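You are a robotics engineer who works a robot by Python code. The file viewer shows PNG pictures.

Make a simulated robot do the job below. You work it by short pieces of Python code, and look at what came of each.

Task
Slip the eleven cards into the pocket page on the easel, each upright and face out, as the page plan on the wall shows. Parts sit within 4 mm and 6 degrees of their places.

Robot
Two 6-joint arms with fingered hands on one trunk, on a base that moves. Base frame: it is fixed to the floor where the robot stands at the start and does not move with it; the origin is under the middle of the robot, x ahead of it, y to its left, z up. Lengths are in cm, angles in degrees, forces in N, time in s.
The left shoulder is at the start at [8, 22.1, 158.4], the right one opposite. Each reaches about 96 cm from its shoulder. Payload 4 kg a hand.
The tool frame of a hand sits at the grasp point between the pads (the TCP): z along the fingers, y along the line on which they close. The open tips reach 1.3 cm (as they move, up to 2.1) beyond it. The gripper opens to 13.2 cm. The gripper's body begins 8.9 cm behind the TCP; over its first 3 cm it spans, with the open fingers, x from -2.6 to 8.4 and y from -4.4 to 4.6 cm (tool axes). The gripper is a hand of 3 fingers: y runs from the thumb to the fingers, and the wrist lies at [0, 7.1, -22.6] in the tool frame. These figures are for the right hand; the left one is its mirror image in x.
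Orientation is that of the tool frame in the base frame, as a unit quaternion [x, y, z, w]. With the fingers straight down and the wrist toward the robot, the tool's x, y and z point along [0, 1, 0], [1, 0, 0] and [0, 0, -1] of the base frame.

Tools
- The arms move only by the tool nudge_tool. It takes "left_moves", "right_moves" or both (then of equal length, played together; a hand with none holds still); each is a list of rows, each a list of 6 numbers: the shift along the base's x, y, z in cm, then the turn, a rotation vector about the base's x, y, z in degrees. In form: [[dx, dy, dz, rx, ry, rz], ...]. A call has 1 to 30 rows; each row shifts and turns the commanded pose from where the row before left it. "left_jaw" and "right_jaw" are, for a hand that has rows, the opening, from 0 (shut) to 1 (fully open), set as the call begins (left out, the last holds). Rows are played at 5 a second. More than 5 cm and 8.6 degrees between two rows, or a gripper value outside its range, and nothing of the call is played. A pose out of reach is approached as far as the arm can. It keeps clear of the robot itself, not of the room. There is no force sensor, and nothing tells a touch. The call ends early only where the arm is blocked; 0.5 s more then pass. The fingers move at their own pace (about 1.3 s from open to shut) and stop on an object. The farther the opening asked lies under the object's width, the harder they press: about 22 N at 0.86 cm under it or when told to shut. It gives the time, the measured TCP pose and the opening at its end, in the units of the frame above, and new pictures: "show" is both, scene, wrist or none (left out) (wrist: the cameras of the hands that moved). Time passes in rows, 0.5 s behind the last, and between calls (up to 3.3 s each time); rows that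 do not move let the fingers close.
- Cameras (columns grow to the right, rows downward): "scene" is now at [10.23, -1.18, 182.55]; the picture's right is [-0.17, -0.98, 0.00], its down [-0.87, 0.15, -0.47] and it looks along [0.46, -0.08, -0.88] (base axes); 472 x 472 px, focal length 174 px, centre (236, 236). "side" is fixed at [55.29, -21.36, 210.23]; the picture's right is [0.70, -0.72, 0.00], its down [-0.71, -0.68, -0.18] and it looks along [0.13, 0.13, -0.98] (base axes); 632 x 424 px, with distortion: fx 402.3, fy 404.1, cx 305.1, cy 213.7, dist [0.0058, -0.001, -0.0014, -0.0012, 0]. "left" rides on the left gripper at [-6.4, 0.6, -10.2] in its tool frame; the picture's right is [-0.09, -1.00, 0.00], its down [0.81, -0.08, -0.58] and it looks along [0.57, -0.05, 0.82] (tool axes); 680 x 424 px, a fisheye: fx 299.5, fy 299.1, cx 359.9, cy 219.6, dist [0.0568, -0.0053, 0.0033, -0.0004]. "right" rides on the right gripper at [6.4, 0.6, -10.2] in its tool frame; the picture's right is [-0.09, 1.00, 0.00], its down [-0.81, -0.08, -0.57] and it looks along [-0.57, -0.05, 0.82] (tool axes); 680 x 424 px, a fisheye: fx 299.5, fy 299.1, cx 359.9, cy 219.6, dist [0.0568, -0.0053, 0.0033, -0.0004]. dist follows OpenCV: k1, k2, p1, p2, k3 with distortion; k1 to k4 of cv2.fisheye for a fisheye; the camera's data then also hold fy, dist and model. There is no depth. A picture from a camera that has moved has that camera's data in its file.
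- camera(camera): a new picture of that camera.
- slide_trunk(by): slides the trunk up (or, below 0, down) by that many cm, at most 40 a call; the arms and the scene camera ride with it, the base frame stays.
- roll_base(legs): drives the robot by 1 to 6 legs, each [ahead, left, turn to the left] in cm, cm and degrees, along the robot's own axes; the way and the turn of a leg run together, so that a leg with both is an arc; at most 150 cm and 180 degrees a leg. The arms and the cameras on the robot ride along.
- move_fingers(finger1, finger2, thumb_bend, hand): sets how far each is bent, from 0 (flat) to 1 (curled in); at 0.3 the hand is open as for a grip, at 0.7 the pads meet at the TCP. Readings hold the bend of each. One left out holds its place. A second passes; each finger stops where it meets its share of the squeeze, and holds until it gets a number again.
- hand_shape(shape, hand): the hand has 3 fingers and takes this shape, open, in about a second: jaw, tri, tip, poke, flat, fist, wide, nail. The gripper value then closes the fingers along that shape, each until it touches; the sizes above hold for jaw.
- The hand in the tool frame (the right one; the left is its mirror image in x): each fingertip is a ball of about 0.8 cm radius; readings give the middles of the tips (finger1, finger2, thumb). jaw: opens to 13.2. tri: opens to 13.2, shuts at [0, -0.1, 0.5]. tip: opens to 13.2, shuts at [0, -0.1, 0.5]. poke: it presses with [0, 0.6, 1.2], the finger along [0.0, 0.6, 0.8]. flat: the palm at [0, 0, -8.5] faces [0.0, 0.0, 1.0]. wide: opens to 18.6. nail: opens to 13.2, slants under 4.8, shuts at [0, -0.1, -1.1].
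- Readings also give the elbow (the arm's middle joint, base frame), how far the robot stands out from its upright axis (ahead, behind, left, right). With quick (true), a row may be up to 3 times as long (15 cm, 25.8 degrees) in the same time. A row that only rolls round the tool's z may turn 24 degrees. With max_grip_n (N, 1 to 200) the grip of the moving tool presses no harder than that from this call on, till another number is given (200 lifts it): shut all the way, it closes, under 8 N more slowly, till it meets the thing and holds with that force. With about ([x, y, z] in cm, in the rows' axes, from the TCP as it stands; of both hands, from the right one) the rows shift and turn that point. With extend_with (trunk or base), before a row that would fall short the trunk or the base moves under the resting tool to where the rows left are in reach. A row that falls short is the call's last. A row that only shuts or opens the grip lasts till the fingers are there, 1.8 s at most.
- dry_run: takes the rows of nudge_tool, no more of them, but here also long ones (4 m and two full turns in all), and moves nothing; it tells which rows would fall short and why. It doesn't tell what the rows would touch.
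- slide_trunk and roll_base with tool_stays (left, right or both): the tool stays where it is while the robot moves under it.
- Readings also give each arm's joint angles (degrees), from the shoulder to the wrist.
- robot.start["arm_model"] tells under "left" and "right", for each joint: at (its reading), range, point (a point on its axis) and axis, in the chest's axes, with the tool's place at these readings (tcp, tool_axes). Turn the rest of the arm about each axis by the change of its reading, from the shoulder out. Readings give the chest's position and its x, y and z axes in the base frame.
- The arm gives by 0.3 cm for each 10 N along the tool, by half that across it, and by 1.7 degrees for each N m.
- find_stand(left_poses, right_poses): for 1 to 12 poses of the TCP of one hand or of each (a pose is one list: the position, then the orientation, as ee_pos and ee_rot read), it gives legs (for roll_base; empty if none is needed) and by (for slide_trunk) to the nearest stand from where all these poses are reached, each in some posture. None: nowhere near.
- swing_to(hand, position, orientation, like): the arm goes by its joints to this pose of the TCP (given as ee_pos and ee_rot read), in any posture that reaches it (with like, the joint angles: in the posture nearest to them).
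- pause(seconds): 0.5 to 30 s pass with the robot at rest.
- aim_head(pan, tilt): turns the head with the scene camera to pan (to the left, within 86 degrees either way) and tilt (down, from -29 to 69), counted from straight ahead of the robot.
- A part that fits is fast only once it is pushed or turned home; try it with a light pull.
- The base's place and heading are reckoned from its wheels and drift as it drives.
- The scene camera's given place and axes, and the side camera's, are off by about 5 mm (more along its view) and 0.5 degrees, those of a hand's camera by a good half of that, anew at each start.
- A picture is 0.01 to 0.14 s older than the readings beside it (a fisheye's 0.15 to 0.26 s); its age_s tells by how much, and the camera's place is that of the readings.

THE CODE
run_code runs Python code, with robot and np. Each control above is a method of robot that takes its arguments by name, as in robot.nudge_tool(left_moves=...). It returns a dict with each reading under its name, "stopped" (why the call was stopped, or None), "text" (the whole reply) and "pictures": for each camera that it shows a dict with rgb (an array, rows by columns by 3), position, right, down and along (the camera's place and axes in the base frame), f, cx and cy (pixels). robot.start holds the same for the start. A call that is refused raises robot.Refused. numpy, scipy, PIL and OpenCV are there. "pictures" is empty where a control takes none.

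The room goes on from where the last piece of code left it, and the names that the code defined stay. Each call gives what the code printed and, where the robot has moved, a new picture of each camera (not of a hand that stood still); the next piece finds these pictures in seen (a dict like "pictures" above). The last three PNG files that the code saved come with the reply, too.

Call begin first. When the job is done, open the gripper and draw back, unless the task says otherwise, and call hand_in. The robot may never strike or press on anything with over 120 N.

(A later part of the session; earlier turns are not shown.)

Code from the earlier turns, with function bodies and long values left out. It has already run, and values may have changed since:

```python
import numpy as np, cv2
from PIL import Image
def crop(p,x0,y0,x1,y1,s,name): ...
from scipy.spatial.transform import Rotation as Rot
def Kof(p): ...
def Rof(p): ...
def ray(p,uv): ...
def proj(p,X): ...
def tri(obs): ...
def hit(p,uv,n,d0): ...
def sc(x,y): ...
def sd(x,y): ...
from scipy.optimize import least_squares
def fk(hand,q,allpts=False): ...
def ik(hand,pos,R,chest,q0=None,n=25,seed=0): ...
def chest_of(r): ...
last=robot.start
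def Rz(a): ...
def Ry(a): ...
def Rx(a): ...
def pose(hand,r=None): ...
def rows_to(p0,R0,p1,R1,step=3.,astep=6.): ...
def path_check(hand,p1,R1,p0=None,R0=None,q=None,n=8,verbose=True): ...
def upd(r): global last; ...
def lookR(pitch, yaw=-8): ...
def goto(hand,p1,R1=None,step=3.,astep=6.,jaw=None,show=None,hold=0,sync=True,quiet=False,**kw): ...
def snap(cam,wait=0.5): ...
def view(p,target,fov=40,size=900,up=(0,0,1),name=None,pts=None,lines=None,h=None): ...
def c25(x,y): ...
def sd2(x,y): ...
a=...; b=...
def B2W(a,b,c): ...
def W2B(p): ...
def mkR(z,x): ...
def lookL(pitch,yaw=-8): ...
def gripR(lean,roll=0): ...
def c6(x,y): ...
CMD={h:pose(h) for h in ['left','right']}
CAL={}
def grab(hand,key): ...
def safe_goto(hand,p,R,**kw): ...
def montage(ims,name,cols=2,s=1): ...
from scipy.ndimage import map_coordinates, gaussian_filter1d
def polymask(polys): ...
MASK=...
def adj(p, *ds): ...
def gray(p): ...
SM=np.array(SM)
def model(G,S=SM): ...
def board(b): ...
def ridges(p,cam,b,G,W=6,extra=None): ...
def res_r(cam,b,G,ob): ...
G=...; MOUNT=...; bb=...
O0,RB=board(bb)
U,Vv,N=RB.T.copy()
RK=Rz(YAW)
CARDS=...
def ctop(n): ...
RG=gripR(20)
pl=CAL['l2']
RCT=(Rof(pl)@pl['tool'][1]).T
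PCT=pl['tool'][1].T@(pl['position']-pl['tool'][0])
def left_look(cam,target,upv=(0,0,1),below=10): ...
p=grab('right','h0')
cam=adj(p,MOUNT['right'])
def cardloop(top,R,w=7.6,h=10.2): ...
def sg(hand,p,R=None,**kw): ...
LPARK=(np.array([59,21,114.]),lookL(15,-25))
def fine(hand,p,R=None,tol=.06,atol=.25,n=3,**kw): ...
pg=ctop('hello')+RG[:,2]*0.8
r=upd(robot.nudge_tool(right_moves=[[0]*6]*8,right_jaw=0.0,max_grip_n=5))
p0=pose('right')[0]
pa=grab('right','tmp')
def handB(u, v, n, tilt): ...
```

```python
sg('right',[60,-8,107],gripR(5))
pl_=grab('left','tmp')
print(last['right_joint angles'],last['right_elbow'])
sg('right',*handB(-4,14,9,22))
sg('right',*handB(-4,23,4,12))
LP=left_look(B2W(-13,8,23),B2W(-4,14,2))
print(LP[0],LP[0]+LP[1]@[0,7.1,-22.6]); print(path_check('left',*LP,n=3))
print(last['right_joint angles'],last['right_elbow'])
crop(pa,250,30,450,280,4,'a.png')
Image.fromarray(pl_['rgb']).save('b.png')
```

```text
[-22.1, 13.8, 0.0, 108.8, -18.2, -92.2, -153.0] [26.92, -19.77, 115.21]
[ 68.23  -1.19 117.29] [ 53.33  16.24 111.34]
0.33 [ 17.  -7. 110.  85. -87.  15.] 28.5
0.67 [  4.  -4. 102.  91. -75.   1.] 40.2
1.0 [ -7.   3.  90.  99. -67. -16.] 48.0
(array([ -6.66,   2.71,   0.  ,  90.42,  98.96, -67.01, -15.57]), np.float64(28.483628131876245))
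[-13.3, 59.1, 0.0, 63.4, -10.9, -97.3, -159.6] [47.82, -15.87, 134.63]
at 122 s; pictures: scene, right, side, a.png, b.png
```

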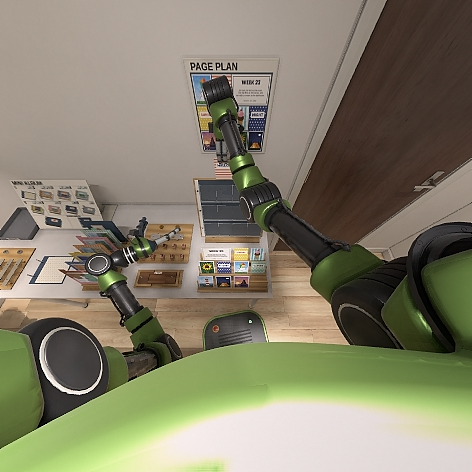

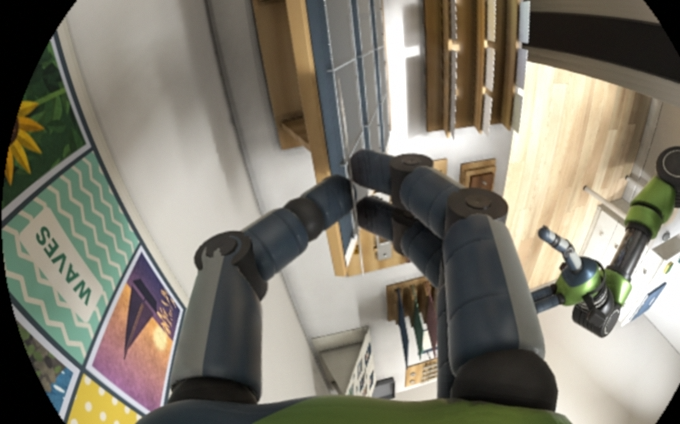

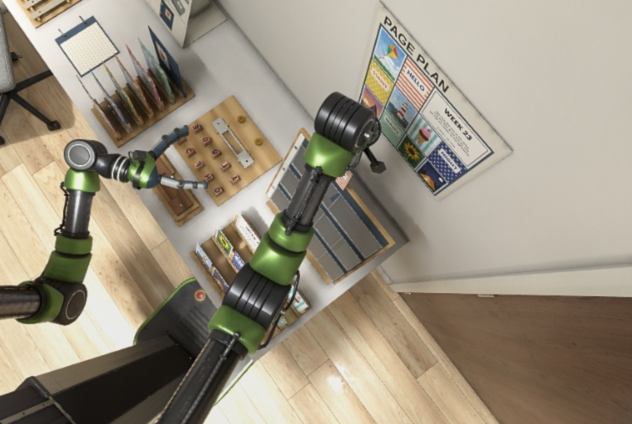

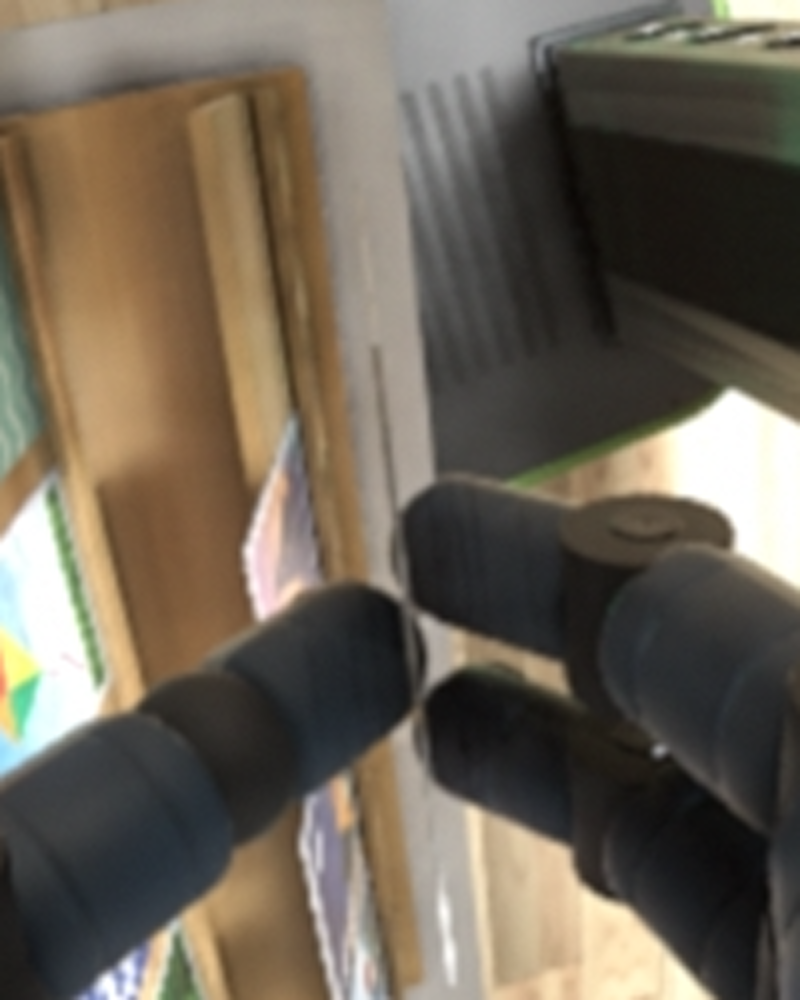

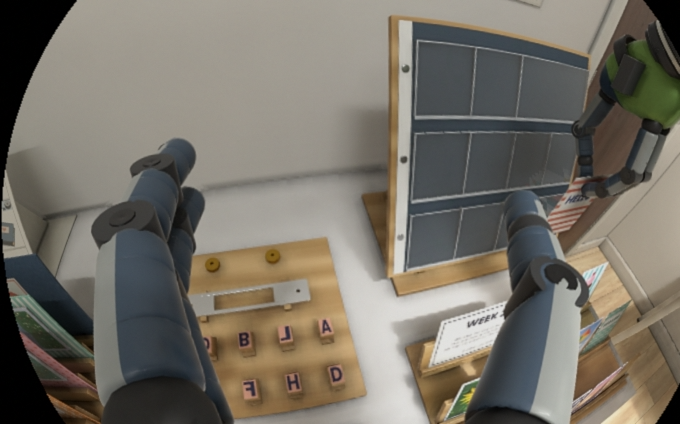

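```python
sg('left',*LP)
pl=grab('left','tmp'); pr=grab('right','tmp2')
cl=adj(pl,MOUNT['left']); cr=adj(pr,MOUNT['right'])
tp,tR=pose('right')
top=tp-tR[:,2]*0.63
vv=view(cl,B2W(-4,15,2),fov=60,size=1100,up=Vv,name='a.png',lines=[cardloop(top,tR)])
view(cr,B2W(-3,11,1),fov=40,size=1000,h=600,up=N,name='b.png',pts=cardloop(top,tR));
```

```text
at 126 s; pictures: scene, left, side, a.png, b.png
```

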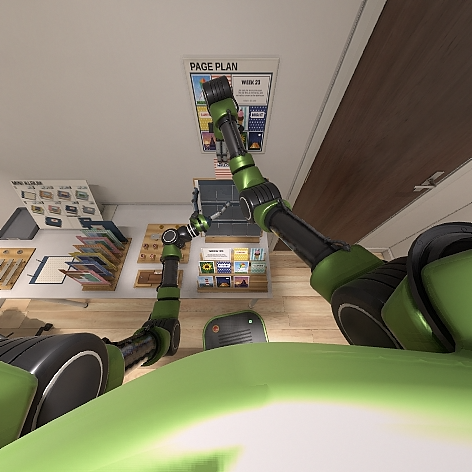

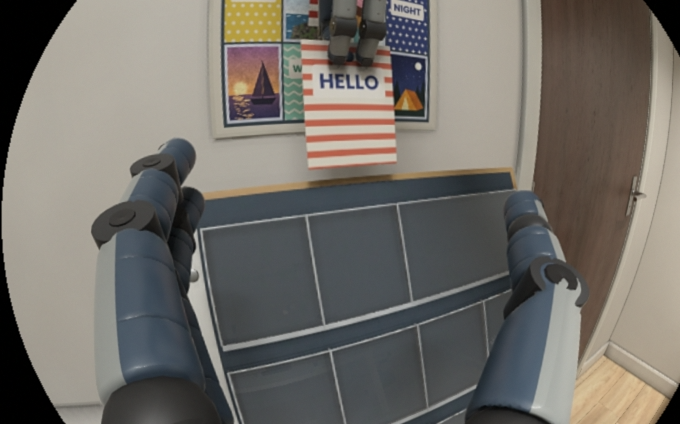

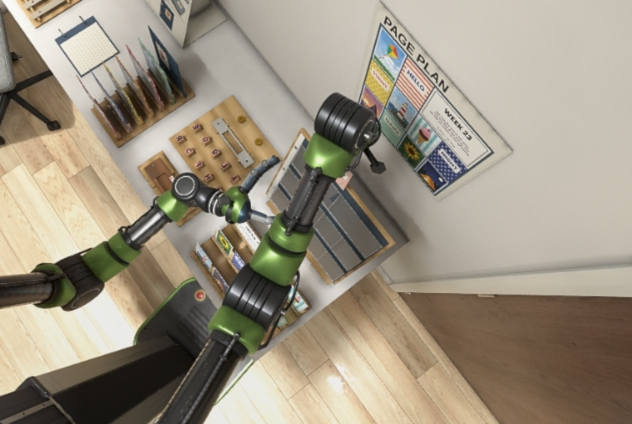

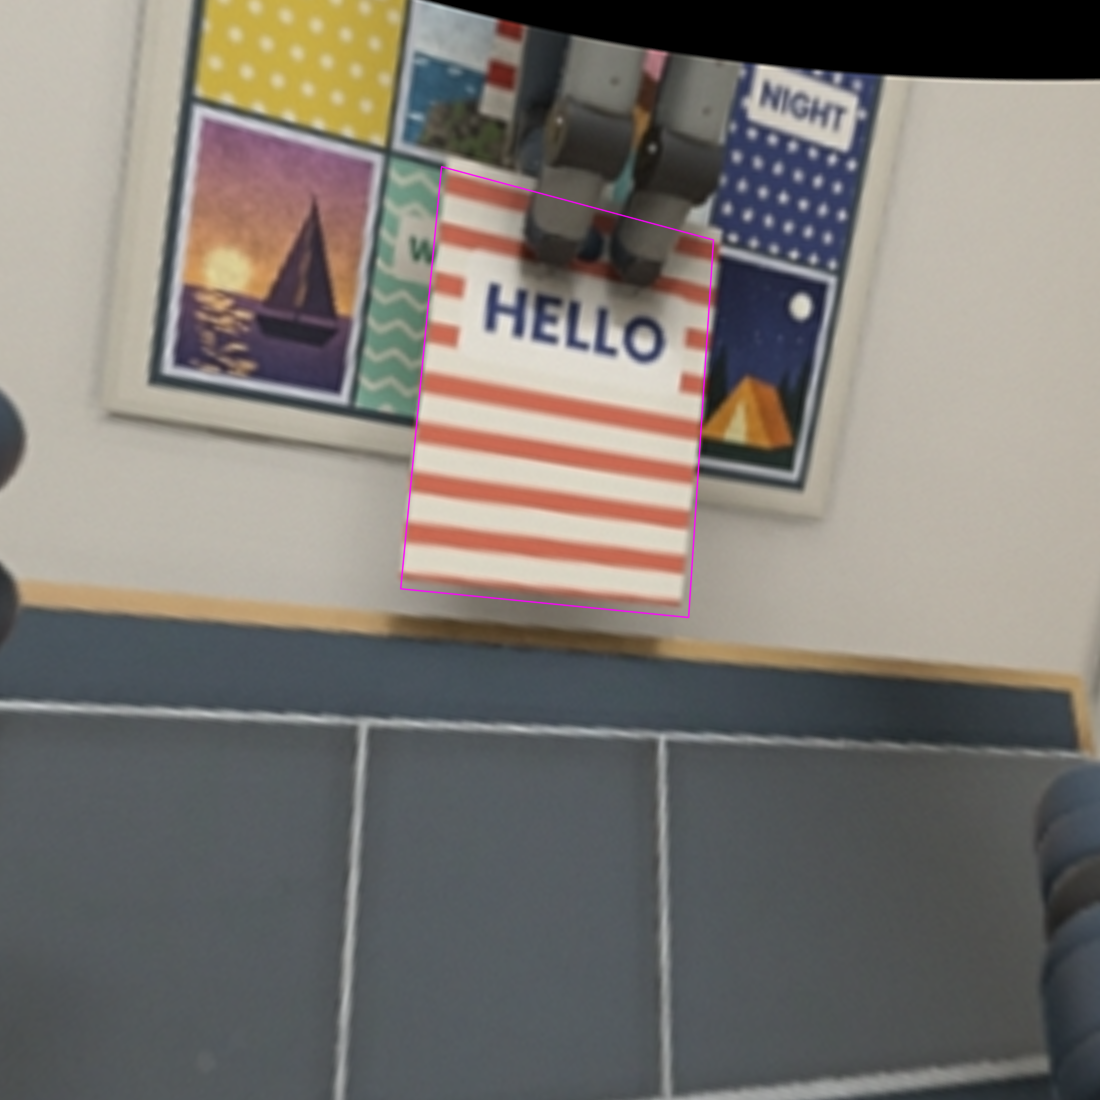

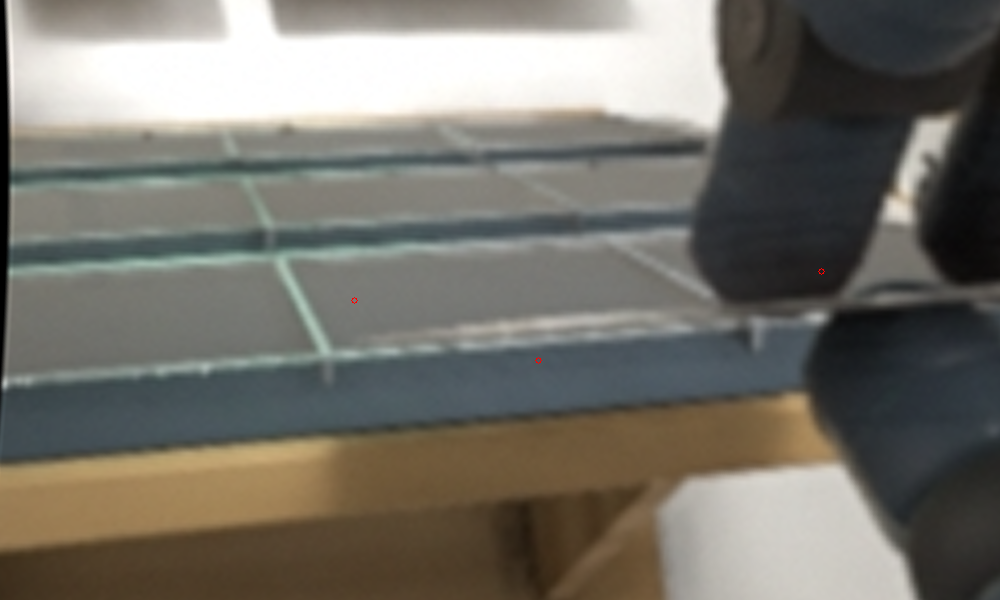

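```python
def refine_cam(p,extra=None,verbose=False):
    base=MOUNT[p['hand']]; d=np.zeros(6)
    for W in (3,2):
        ob=ridges(p,adj(p,base,d),bb,G,W,extra)
        if len(ob)<15: break
        def f(x):
            e=res_r(adj(p,base,x),bb,G,ob)/.3
            return np.r_[np.sign(e)*np.sqrt(2*np.log1p(e**2/2))*.6,x/np.array([.06]*3+[.12]*3)]
        d=least_squares(f,d).x
    c=adj(p,base,d); c['nob']=len(ob); c['d']=d
    if verbose: print('cam',len(ob),d,np.median(np.abs(res_r(c,bb,G,ob))).round(2) if len(ob) else None)
    return c
# card pose c=(u,v,n of bottom centre, tilt, twist, roll) in board axes
def cR(c): return RB@Rot.from_euler('XYZ',c[3:6],degrees=True).as_matrix()
def cpts(c,ab): return B2W(*c[:3])+np.c_[np.array(ab,float),np.zeros(len(ab))]@cR(c).T
def cpar(o,R): return np.r_[W2B(o),Rot.from_matrix(RB.T@R).as_euler('XYZ',degrees=True)]
def corners(c,w,h): return cpts(c,[(-w/2,0),(w/2,0),(w/2,h),(-w/2,h),(-w/2,0)])
T2C=np.array([[1,0,0],[0,0,-1],[0,1,0.]]).T
def inhand2c(ih,tool):
    tp,tR=tool; return cpar(tp+tR@ih[0],tR@ih[1])
def c2inhand(c,tool):
    tp,tR=tool; return tR.T@(B2W(*c[:3])-tp),tR.T@cR(c)
def ihstr(ih): return 'bottom',ih[0],'ang',Rot.from_matrix(T2C.T@ih[1]).as_euler('XYZ',degrees=True)
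def cardmask(cam,c,w,h):
    m=np.zeros((424,680),np.uint8)
    ab=[(a,b) for a in np.linspace(-w/2-.5,w/2+.5,5) for b in (-.5,h/2,h+.5)]
    Pw=np.r_[cpts(c,ab),[pose('right')[0]+pose('right')[1]@np.array([x,y,z]) for x in(-3,3) for y in (-5,5) for z in(-4,-12)]]
    cv2.fillConvexPoly(m,cv2.convexHull(proj(cam,Pw).astype(np.int32)),1); return m>0
def esamples(w,h):
    S=[]
    for s in np.arange(.03,.98,.035): S+=[(-.5,s,-1,0),(.5,s,1,0)]
    for s in np.arange(-.46,.47,.04):
        S.append((s,0,0,-1))
        if abs(s*w)>2.7: S.append((s,1,0,1))
    return np.array(S)
def cedges(cam,c,w,h,W,vmin=None):
    S=esamples(w,h); ab=S[:,:2]*[w,h]; Pw=cpts(c,ab); a=proj(cam,Pw)
    t=proj(cam,cpts(c,ab+.05*np.c_[-S[:,3],S[:,2]]))-a; t/=np.linalg.norm(t,axis=1)[:,None]; nn=np.c_[-t[:,1],t[:,0]]
    o=proj(cam,cpts(c,ab+.05*S[:,2:]))-a; nn*=np.sign((nn*o).sum(1))[:,None]
    im=cam['rgb'].astype(np.float32); ss=np.arange(-W-3,W+3.01,.25); out=[]; m=MASK[cam['mask']]
    for i in range(len(a)):
        x,y=a[i]
        if not(6<x<674 and 6<y<418) or m[int(y),int(x)]: continue
        pr=np.array([np.mean([map_coordinates(im[...,ch],[y+ss*nn[i,1]+e*t[i,1],x+ss*nn[i,0]+e*t[i,0]],order=1) for e in (-1.5,0,1.5)],0) for ch in range(3)])
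        g=np.linalg.norm(gaussian_filter1d(pr,2.5,axis=1,order=1),axis=0)*4
        pk=[k for k in range(1,len(ss)-1) if g[k]>=g[k-1] and g[k]>g[k+1] and abs(ss[k])<=W and g[k]>7]
        if not pk: continue
        gm=max(g[k] for k in pk); pk=[k for k in pk if g[k]>.35*gm]
        k=min(pk,key=lambda k:abs(ss[k]-(.8 if W>2.5 else 0)))
        s=ss[k]+.25*.5*(g[k-1]-g[k+1])/(g[k-1]-2*g[k]+g[k+1])
        out.append((*S[i,:2],*(a[i]+s*nn[i]),*nn[i]))
    return np.array(out).reshape(-1,6)
def fitcard(cams,c0,w,h,sig=(.3,.4,.3,3,2.5,2),Ws=(6,4,2.5,1.5),free=False,extra=None):
    x=np.r_[c0,w,h]; x0=x.copy(); sg_=np.r_[sig,[.3,.3] if free else [1e-3,1e-3]]
    for W in Ws:
        obs=[cedges(cam,x[:6],x[6],x[7],W) for cam in cams]
        def ee(x): return np.concatenate([((proj(cam,cpts(x[:6],ob[:,:2]*x[6:]))-ob[:,2:4])*ob[:,4:]).sum(1) for cam,ob in zip(cams,obs)])
        def f(x):
            e=ee(x)/max(.35,W/6)
            return np.r_[np.sign(e)*np.sqrt(2*np.log1p(e**2/2))*.6,(x-x0)/sg_,extra(x) if extra else []]
        x=least_squares(f,x,x_scale=sg_).x
    e=ee(x); return x,(len(e),round(float(np.median(np.abs(e))),2),int((np.abs(e)<.5).sum()))
IH=(np.array([0,-.45,9.35]),T2C@Rx(3))
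c0=inhand2c(IH,pose('right')); print(c0)
cl=refine_cam(pl,cardmask(cl,c0,7.6,10.2),True)
print(fitcard([cl],c0,7.6,10.2))
sg('left',*left_look(B2W(-24,10,17),B2W(-4,14,2)))
pl2=grab('left','tmp'); cl2=refine_cam(pl2,cardmask(adj(pl2,MOUNT['left']),c0,7.6,10.2),True)
x,info=fitcard([cl,cl2],c0,7.6,10.2,free=True); print(x,info,ihstr(c2inhand(x,pose('right'))))
a=view(cl,B2W(-4,17,2),fov=45,size=800,up=Vv,lines=[corners(x,*x[6:])])['ov']; b=view(cl2,B2W(-4,17,2),fov=45,size=800,up=Vv,lines=[corners(x,*x[6:])])['ov']
montage([a,b],'a.png')
cr=refine_cam(pr,verbose=True)
view(cr,B2W(-3,11,1),fov=40,size=1000,h=600,up=N,name='b.png',pts=corners(x,*x[6:]));
```

```text
[-3.88 13.99  1.49 15.04 -0.09 -0.01]
Traceback (most recent call last):
  File "code31", line 66, in <module>
    cl=refine_cam(pl,cardmask(cl,c0,7.6,10.2),True)
  File "code31", line 5, in refine_cam
    ob=ridges(p,adj(p,base,d),bb,G,W,extra)
  File "code23", line 46, in ridges
    g=gray(p); m=MASK[p['mask']] if extra is None else MASK[p['mask']]|extra
                                                            ~^^^^^^^^
KeyError: 'mask'
at 126 s; pictures: none, as the robot has not moved
```

```python
def shot(hand,mask=None):
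    p=snap(hand); p['tool']=pose(hand); p['hand']=hand; p['mask']=mask or ('lo' if hand=='left' else 'rc'); return p
pl['mask']='lo'; pr['mask']='rc'; CAL.pop('tmp',None); CAL.pop('tmp2',None)
cl=refine_cam(pl,cardmask(cl,c0,7.6,10.2),True)
print(fitcard([cl],c0,7.6,10.2))
sg('left',*left_look(B2W(-24,10,17),B2W(-4,14,2)))
pl2=shot('left'); cl2=refine_cam(pl2,cardmask(adj(pl2,MOUNT['left']),c0,7.6,10.2),True)
x,info=fitcard([cl,cl2],c0,7.6,10.2,free=True); print(x,info,ihstr(c2inhand(x,pose('right'))))
a=view(cl,B2W(-4,17,2),fov=45,size=800,up=Vv,lines=[corners(x,*x[6:])])['ov']; b=view(cl2,B2W(-4,17,2),fov=45,size=800,up=Vv,lines=[corners(x,*x[6:])])['ov']
montage([a,b],'a.png')
cr=refine_cam(pr,verbose=True)
view(cr,B2W(-3,11,1),fov=40,size=1000,h=600,up=N,name='b.png',pts=corners(x,*x[6:]));
```

```text
cam 89 [-0.02  0.02  0.01 -0.02  0.02 -0.03] 0.06
(array([-3.71, 14.28,  1.08, 17.01, -2.26,  0.13,  7.6 , 10.2 ]), (86, 0.15, 81))
cam 83 [-0.01 -0.   -0.   -0.04  0.15  0.03] 0.06
[-3.71 14.24  1.16 17.12 -0.16  0.21  7.68 10.08] (166, 0.21, 158) ('bottom', array([ 0.15, -0.77,  8.97]), 'ang', array([ 5.08, -0.07,  0.22]))
cam 0 [0. 0. 0. 0. 0. 0.] None
at 128 s; pictures: scene, left, side, a.png, b.png
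```

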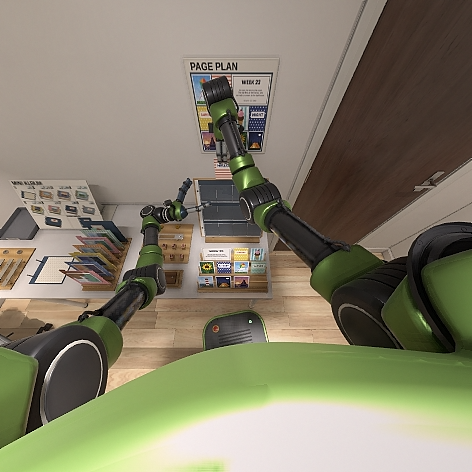

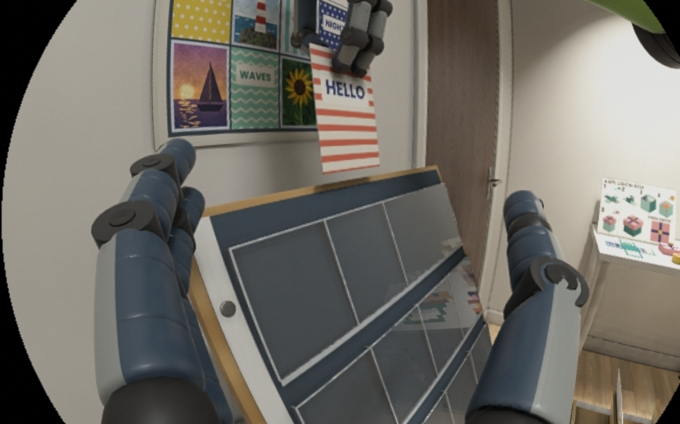

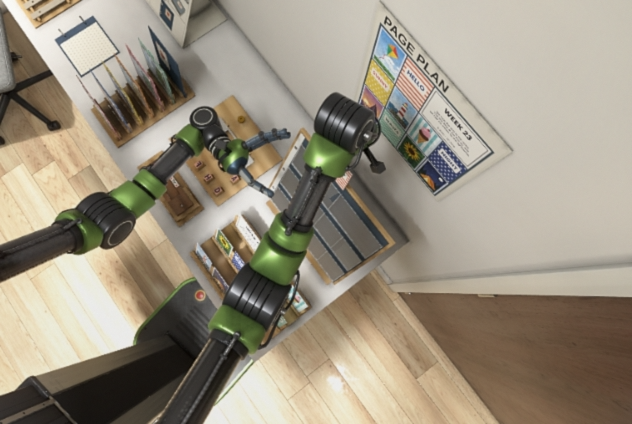

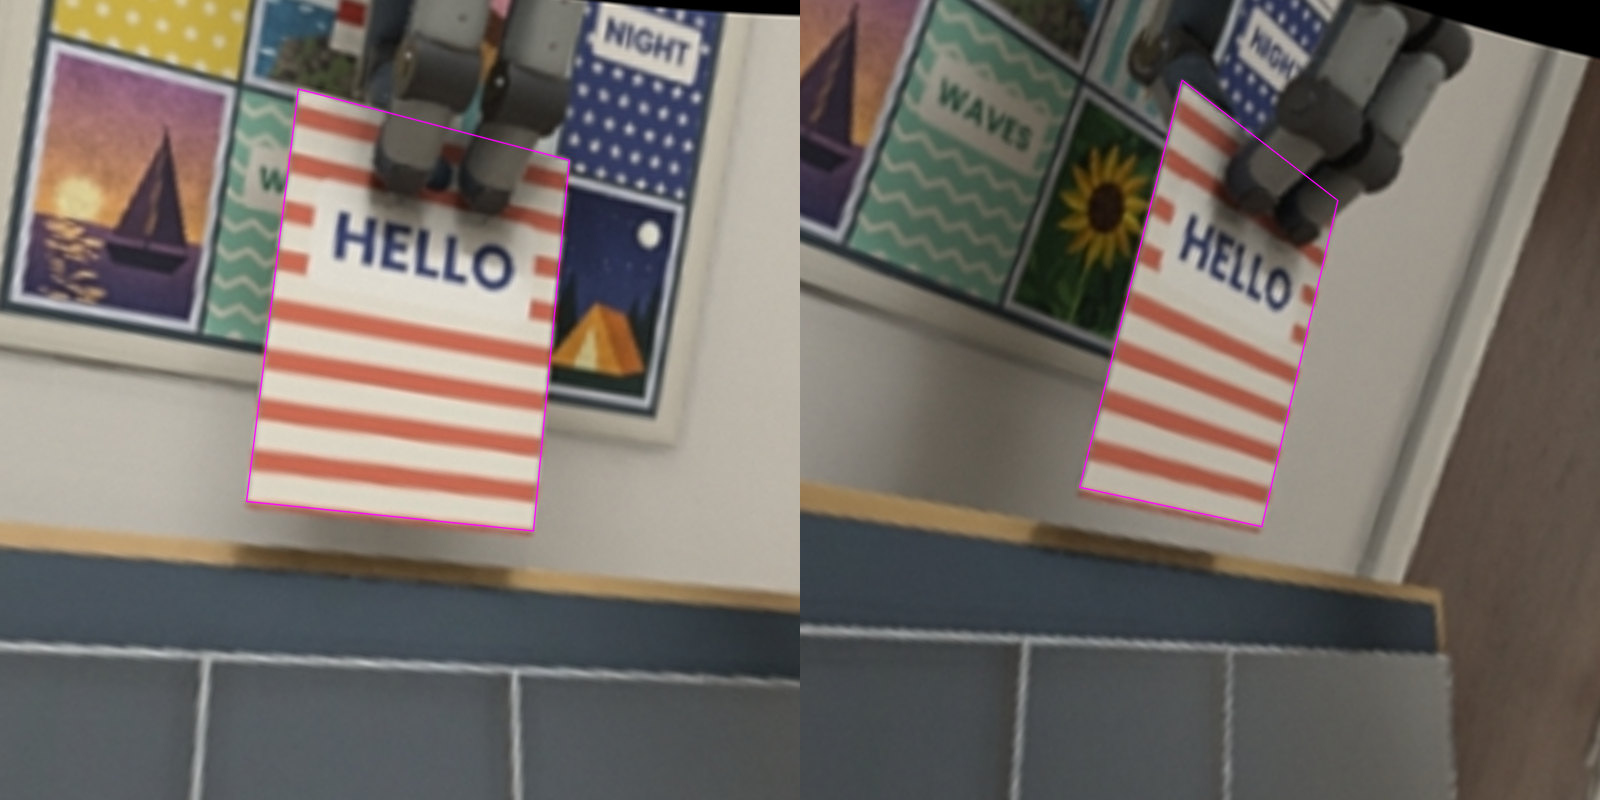

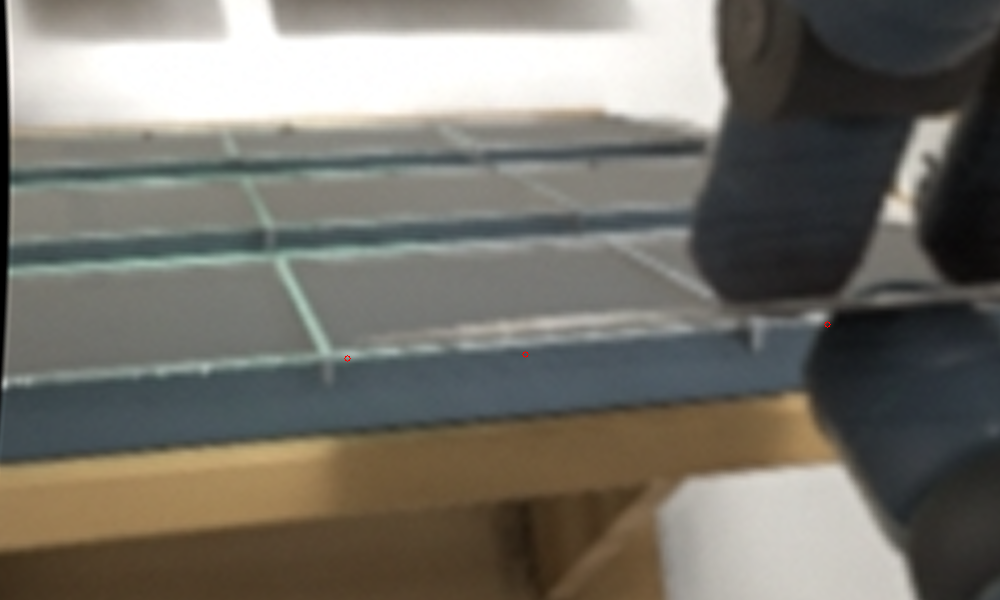

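```python
def ballring(cam,c,r=.8):
    z=c-cam['position']; d=np.linalg.norm(z); z/=d; x=np.cross(z,[0.1,0.2,1]); x/=np.linalg.norm(x); y=np.cross(z,x)
    rr=r*d/np.sqrt(d*d-r*r)
    return np.array([c+rr*(np.cos(a)*x+np.sin(a)*y) for a in np.linspace(0,2*np.pi,40)])
tp,tR=pr['tool']; tips=[tp+tR@np.array(t) for t in last['right_fingertips']]
ims=[]
for cam in (adj(pr,np.zeros(6)),adj(pr,MOUNT['right'])):
    ims.append(view(cam,tp,fov=40,size=700,up=-tR[:,0],lines=[ballring(cam,t) for t in tips]+[[B2W(-16,10.81,0),B2W(16,10.81,0)],[B2W(0,10.81,0),B2W(0,2,-.3)],[B2W(-8,10.81,0),B2W(-8,2,-.3)]])['ov'])
for cam in (cl,cl2):
    ims.append(view(cam,tp,fov=25,size=700,up=-tR[:,2],lines=[ballring(cam,t) for t in tips])['ov'])
montage(ims,'a.png')
for k in ['r0','r1','w12','k0','g0']:
    p=CAL[k]; print(k,p['tool'][1].T@(p['position']-p['tool'][0]))
for k in ['l1','l2','l3']:
    p=CAL[k]; print(k,p['tool'][1].T@(p['position']-p['tool'][0]))
```

```text
r0 [  6.41   0.49 -10.16]
r1 [  6.5    0.59 -10.17]
w12 [  6.41   0.56 -10.05]
k0 [  6.28   0.6  -10.22]
g0 [  6.38   0.73 -10.1 ]
l1 [ -6.43   0.52 -10.09]
l2 [ -6.39   0.49 -10.31]
l3 [ -6.45   0.46 -10.25]
at 128 s; pictures: a.png
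```

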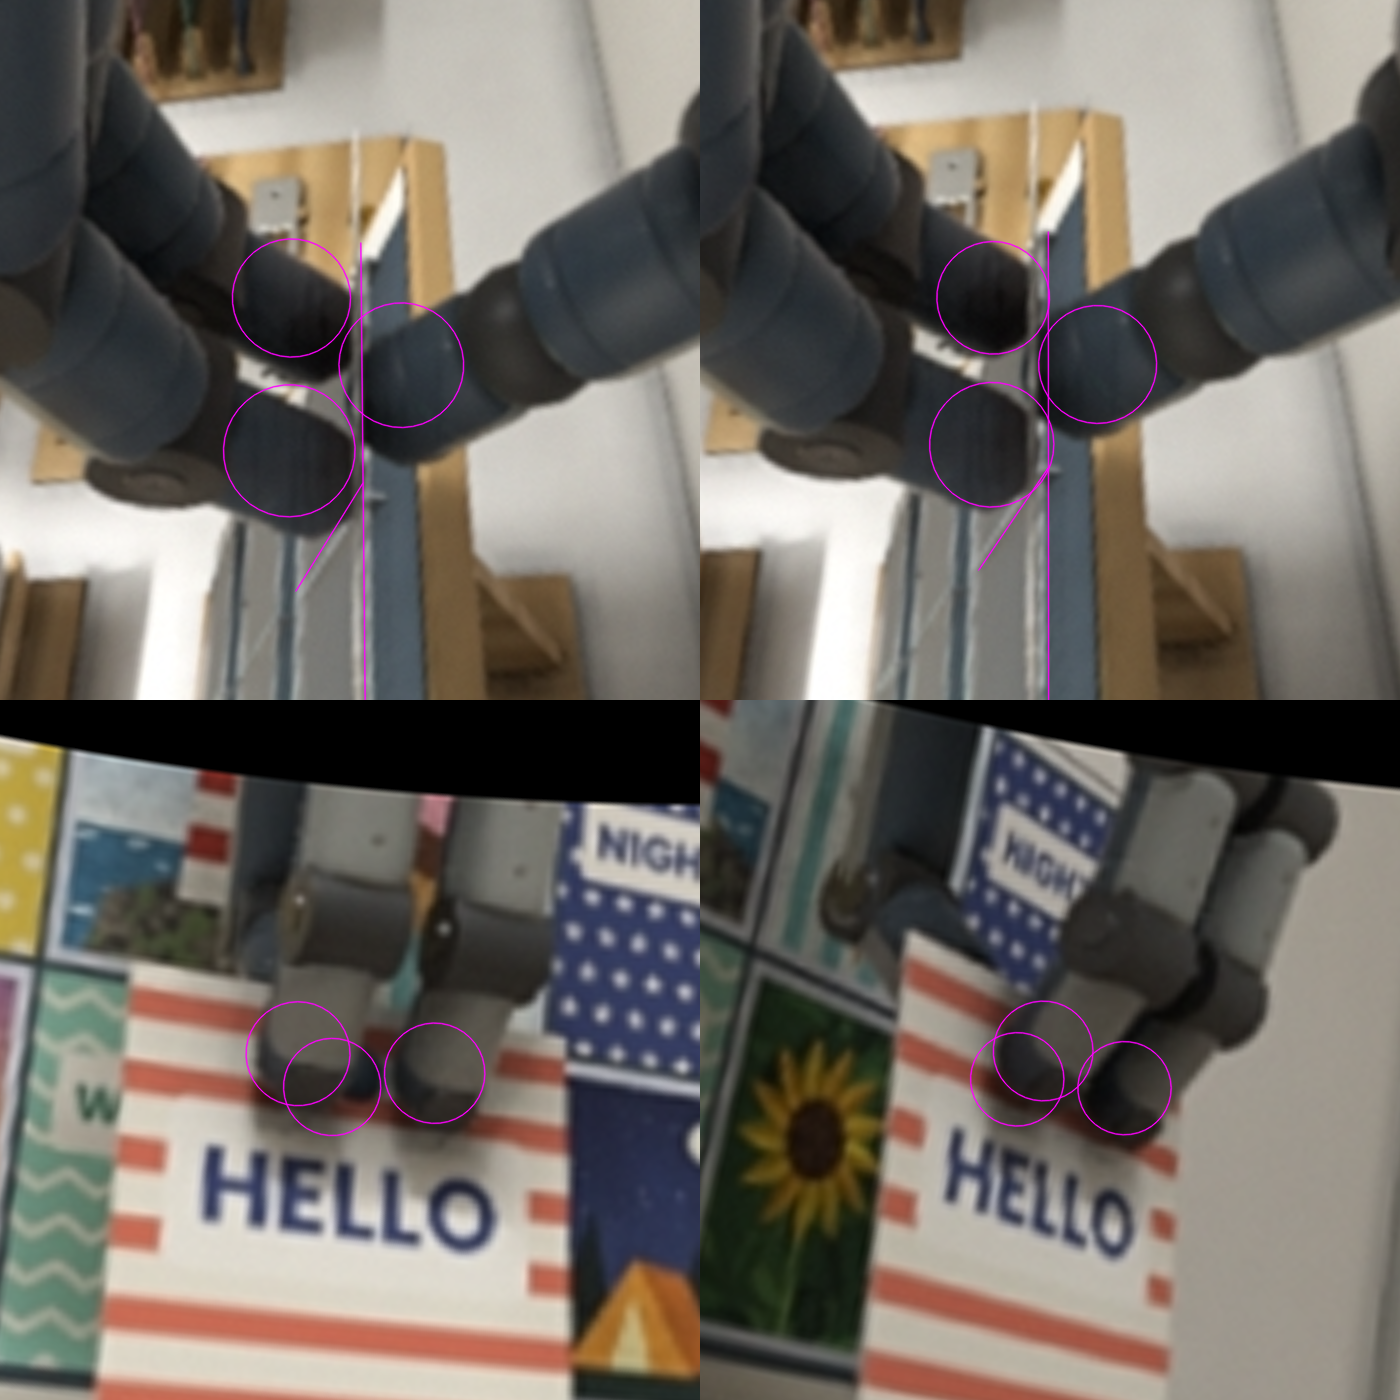

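```python
CW,CH=7.62,10.18
def ridges(p,cam,b,G,W=6,extra=None):
    o,Rb=board(b); P,T=model(G); Pw=o+P@Rb.T; Tw=T@Rb.T
    a=proj(cam,Pw); t=proj(cam,Pw+.1*Tw)-a; t/=np.linalg.norm(t,axis=1)[:,None]; nn=np.c_[-t[:,1],t[:,0]]
    g=gray(p); m=MASK[p['mask']] if extra is None else MASK[p['mask']]|extra
    ss=np.arange(-W-5,W+5.01,.25); out=[]
    dv=Pw-cam['position']; cosi=-(dv@Rb[:,2])/np.linalg.norm(dv,axis=1)
    for i in range(len(a)):
        x,y=a[i]
        if not(8<x<672 and 8<y<416) or m[int(y),int(x)] or cosi[i]<(.4 if SM[i,0]==1 else .12): continue
        if any(abs(Pq[0]-P[i,0])<Pq[2]/2+.1 and Pq[1]==SM[i,1] and SM[i,0]!=2 or (SM[i,0]==2 and Pq[1]==SM[i,1] and abs(Pq[0]-P[i,0])<Pq[2]/2+.5) for Pq in FILLED): continue
        pr=np.mean([map_coordinates(g,[y+ss*nn[i,1]+e*t[i,1],x+ss*nn[i,0]+e*t[i,0]],order=1) for e in (-3,-1.5,0,1.5,3)],0)
        ps=gaussian_filter1d(pr,3); ins=np.abs(ss)<=W; k=np.argmax(np.where(ins,ps,-1))
        wd=20 if SM[i,0]==1 else 14
        lo,hi=ps[max(k-wd,0):k+1].min(),ps[k:k+wd+1].min()
        if ps[k]-max(lo,hi)<18 or abs(lo-hi)>45: continue
        def cross(d,base):
            h=(ps[k]+base)/2; j=k
            while 0<j+d<len(ps)-1 and ps[j+d]>h: j+=d
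            return ss[j]+d*.25*(ps[j]-h)/max(ps[j]-ps[j+d],1e-6)
        c=(cross(-1,lo)+cross(1,hi))/2
        out.append((i,*(a[i]+c*nn[i]),*nn[i]))
    return np.array(out).reshape(-1,5)
FILLED=[]
def tool_for(c,ih):
    R=cR(c)@ih[1].T; return B2W(*c[:3])-R@ih[0],R
def card_to(c,step=1.,astep=3.,**kw):
    p,R=tool_for(np.array(c,float),IH)
    t=robot.dry_run(right_moves=rows_to(*CMD['right'],p,R)[:30])['text']
    if 'fall short' in t: raise RuntimeError(t)
    return goto('right',p,R,step=step,astep=astep,sync=False,quiet=True,**kw)
def lcam(c,w=CW):
    p=shot('left'); return refine_cam(p,cardmask(adj(p,MOUNT['left']),c,w,CH),True)
def rcam(c,w=CW):
    p=shot('right'); m=np.zeros((424,680),np.uint8); m[70:,335:372]=1
    return refine_cam(p,m>0,True)
def show(cams,c,w=CW,cr=None,name='a.png',fov=40,outline=True):
    ims=[view(cm,B2W(c[0],c[1]+3.5,c[2]),fov=fov,size=750,up=Vv,lines=[corners(c,w,CH)] if outline else None)['ov'] for cm in cams]
    if cr is not None: ims.append(view(cr,B2W(c[0]+1.5,c[1],c[2]),fov=30,size=750,up=N,pts=corners(c,w,CH)[:2])['ov'])
    montage(ims,name,cols=2)
x[1]-=.1
IH=c2inhand(x[:6],CMD['right']); print(ihstr(IH))
ct=np.array([-4,11.7,-.1,12,0,0.]); card_to(ct)
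c2=lcam(ct); sg('left',*left_look(B2W(-9,7,23),B2W(-4,12,1))); c1=lcam(ct)
x,info=fitcard([c1,c2],ct,CW,CH,sig=(.2,.2,.2,2,2,1.5),Ws=(4,2.5,1.5)); print(x,info)
cr=rcam(ct); show([c1,c2],x,cr=cr)
```

```text
('bottom', array([ 0.3 , -0.93,  9.26]), 'ang', array([ 5.11, -0.15,  0.25]))
cam 91 [ 0.   -0.02 -0.01 -0.03  0.16  0.04] 0.05
cam 90 [-0.1  -0.01  0.11  0.05 -0.09  0.04] 0.05
[-4.19 11.68 -0.07 12.11 -0.26 -0.33  7.62 10.18] (168, 0.14, 156)
cam 8 [0. 0. 0. 0. 0. 0.] 0.04
at 133 s; pictures: scene, right, left, side, a.png
```

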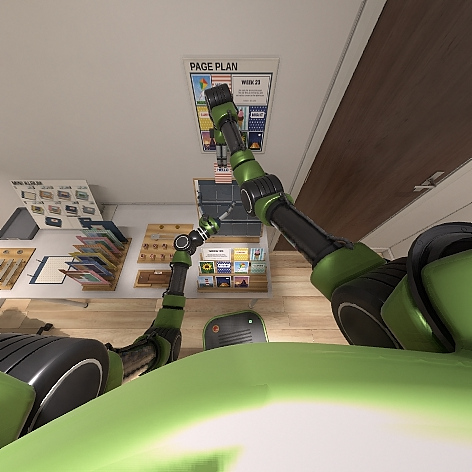

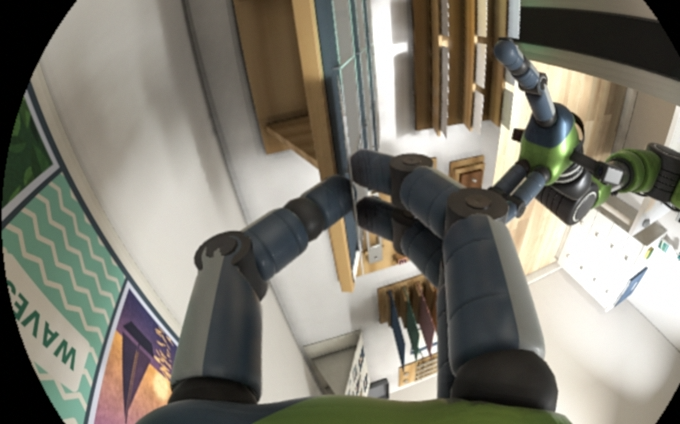

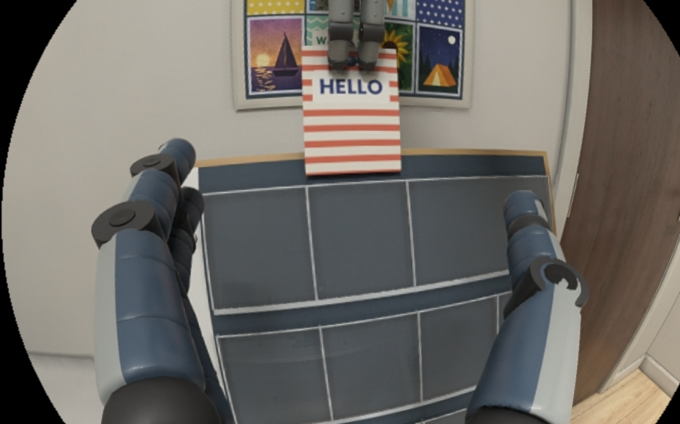

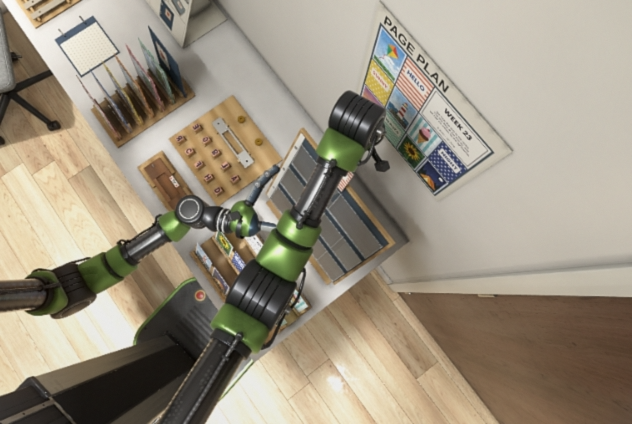

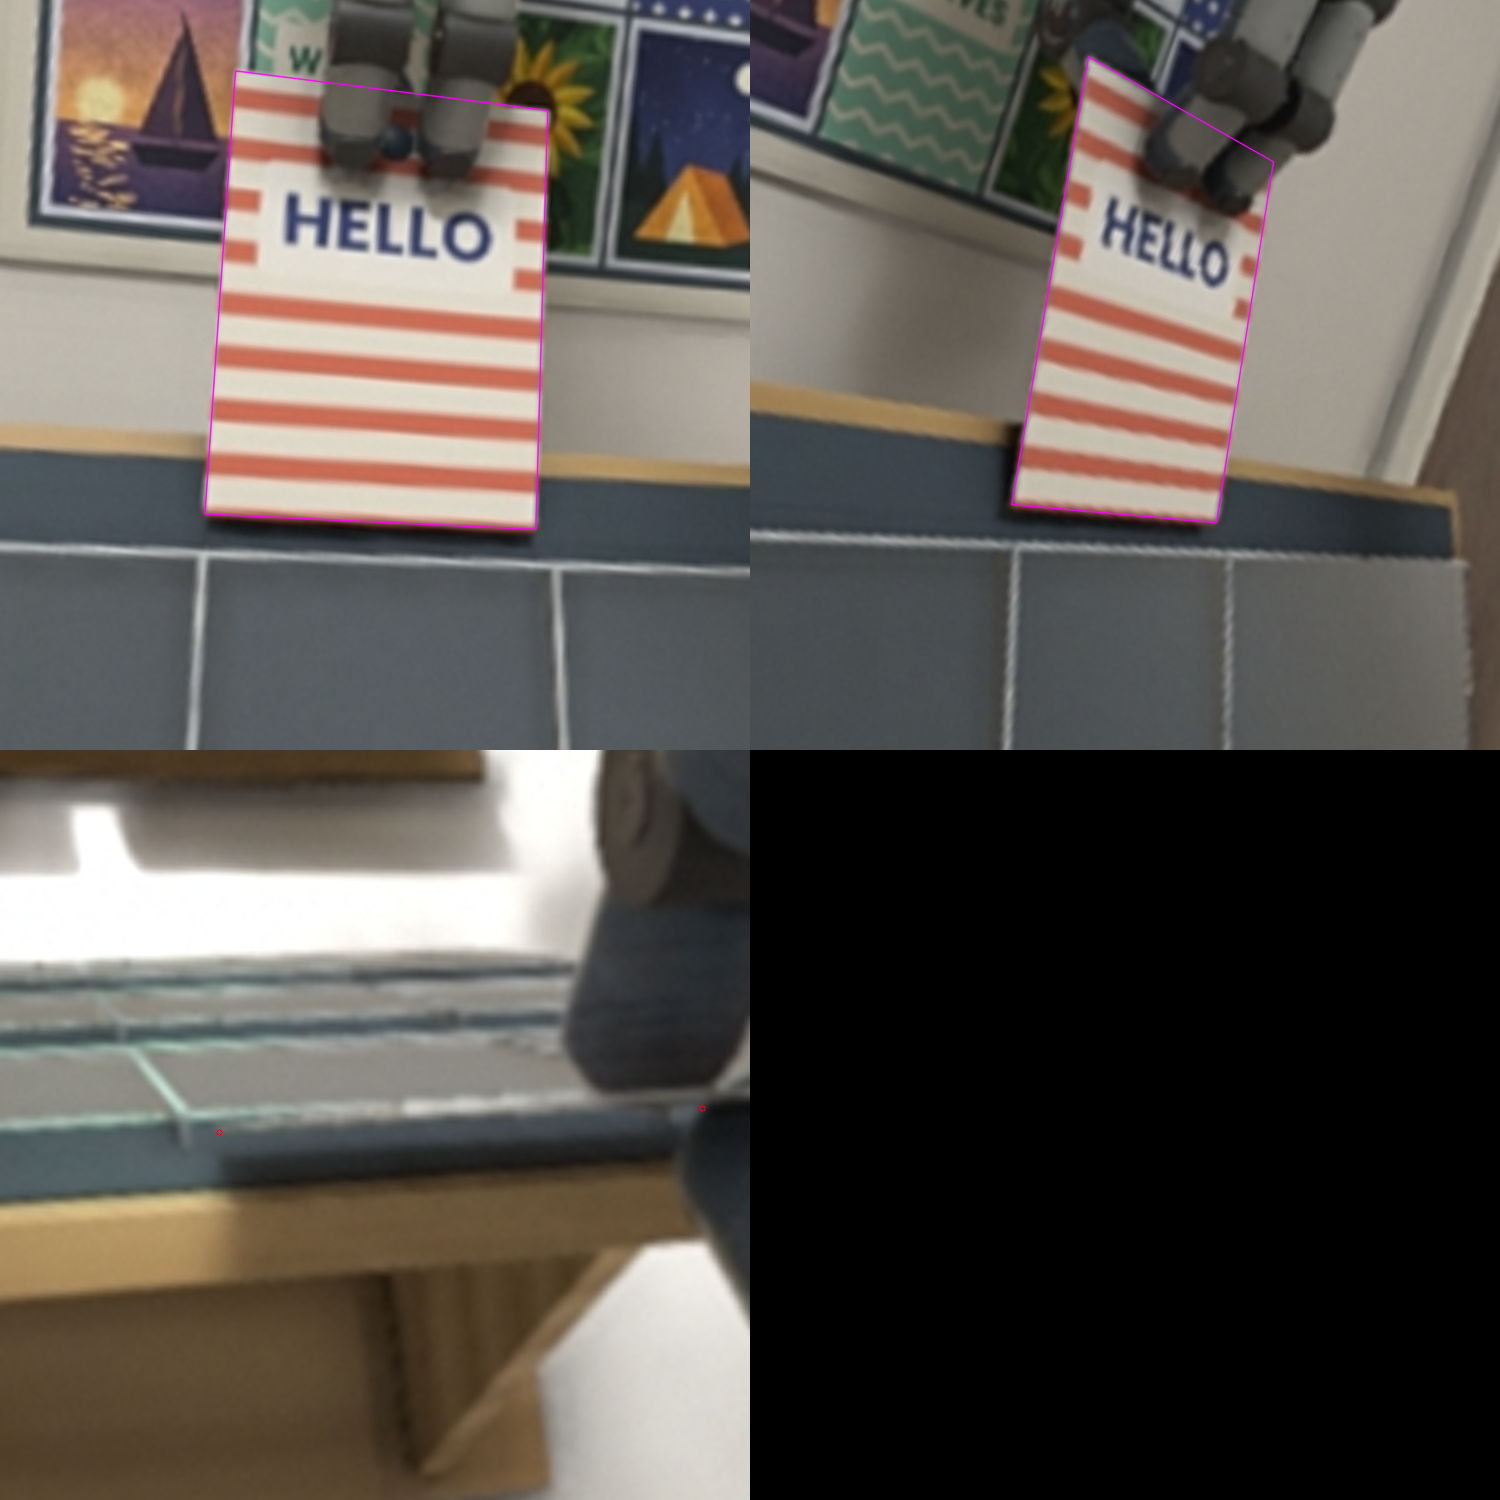

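```python
IH=c2inhand(x[:6],CMD['right'])
ct=np.array([-4,11.4,-.6,12,0,0.]); card_to(ct,step=.3)
ce=ct.copy(); ce[2]=-.45
c1=lcam(ce); x,info=fitcard([c1],ce,CW,CH,sig=(.2,.2,.1,1,.7,1),Ws=(3,2,1.5)); print(x,info)
c_=fitcard([c1],ce,CW,CH,sig=(.2,.2,.4,2,.7,1),Ws=(3,2,1.5)); print(c_)
cr=rcam(ct); show([c1],x,cr=cr)
```

```text
cam 84 [-0.08 -0.03  0.08  0.06 -0.06  0.06] 0.05
[-4.12 11.54 -0.45 11.52 -0.72  0.01  7.62 10.18] (86, 0.21, 77)
(array([-4.13, 11.53, -0.42, 11.24, -0.68, -0.03,  7.62, 10.18]), (86, 0.2, 75))
cam 8 [0. 0. 0. 0. 0. 0.] 0.11
at 135 s; pictures: scene, right, side, a.png
```

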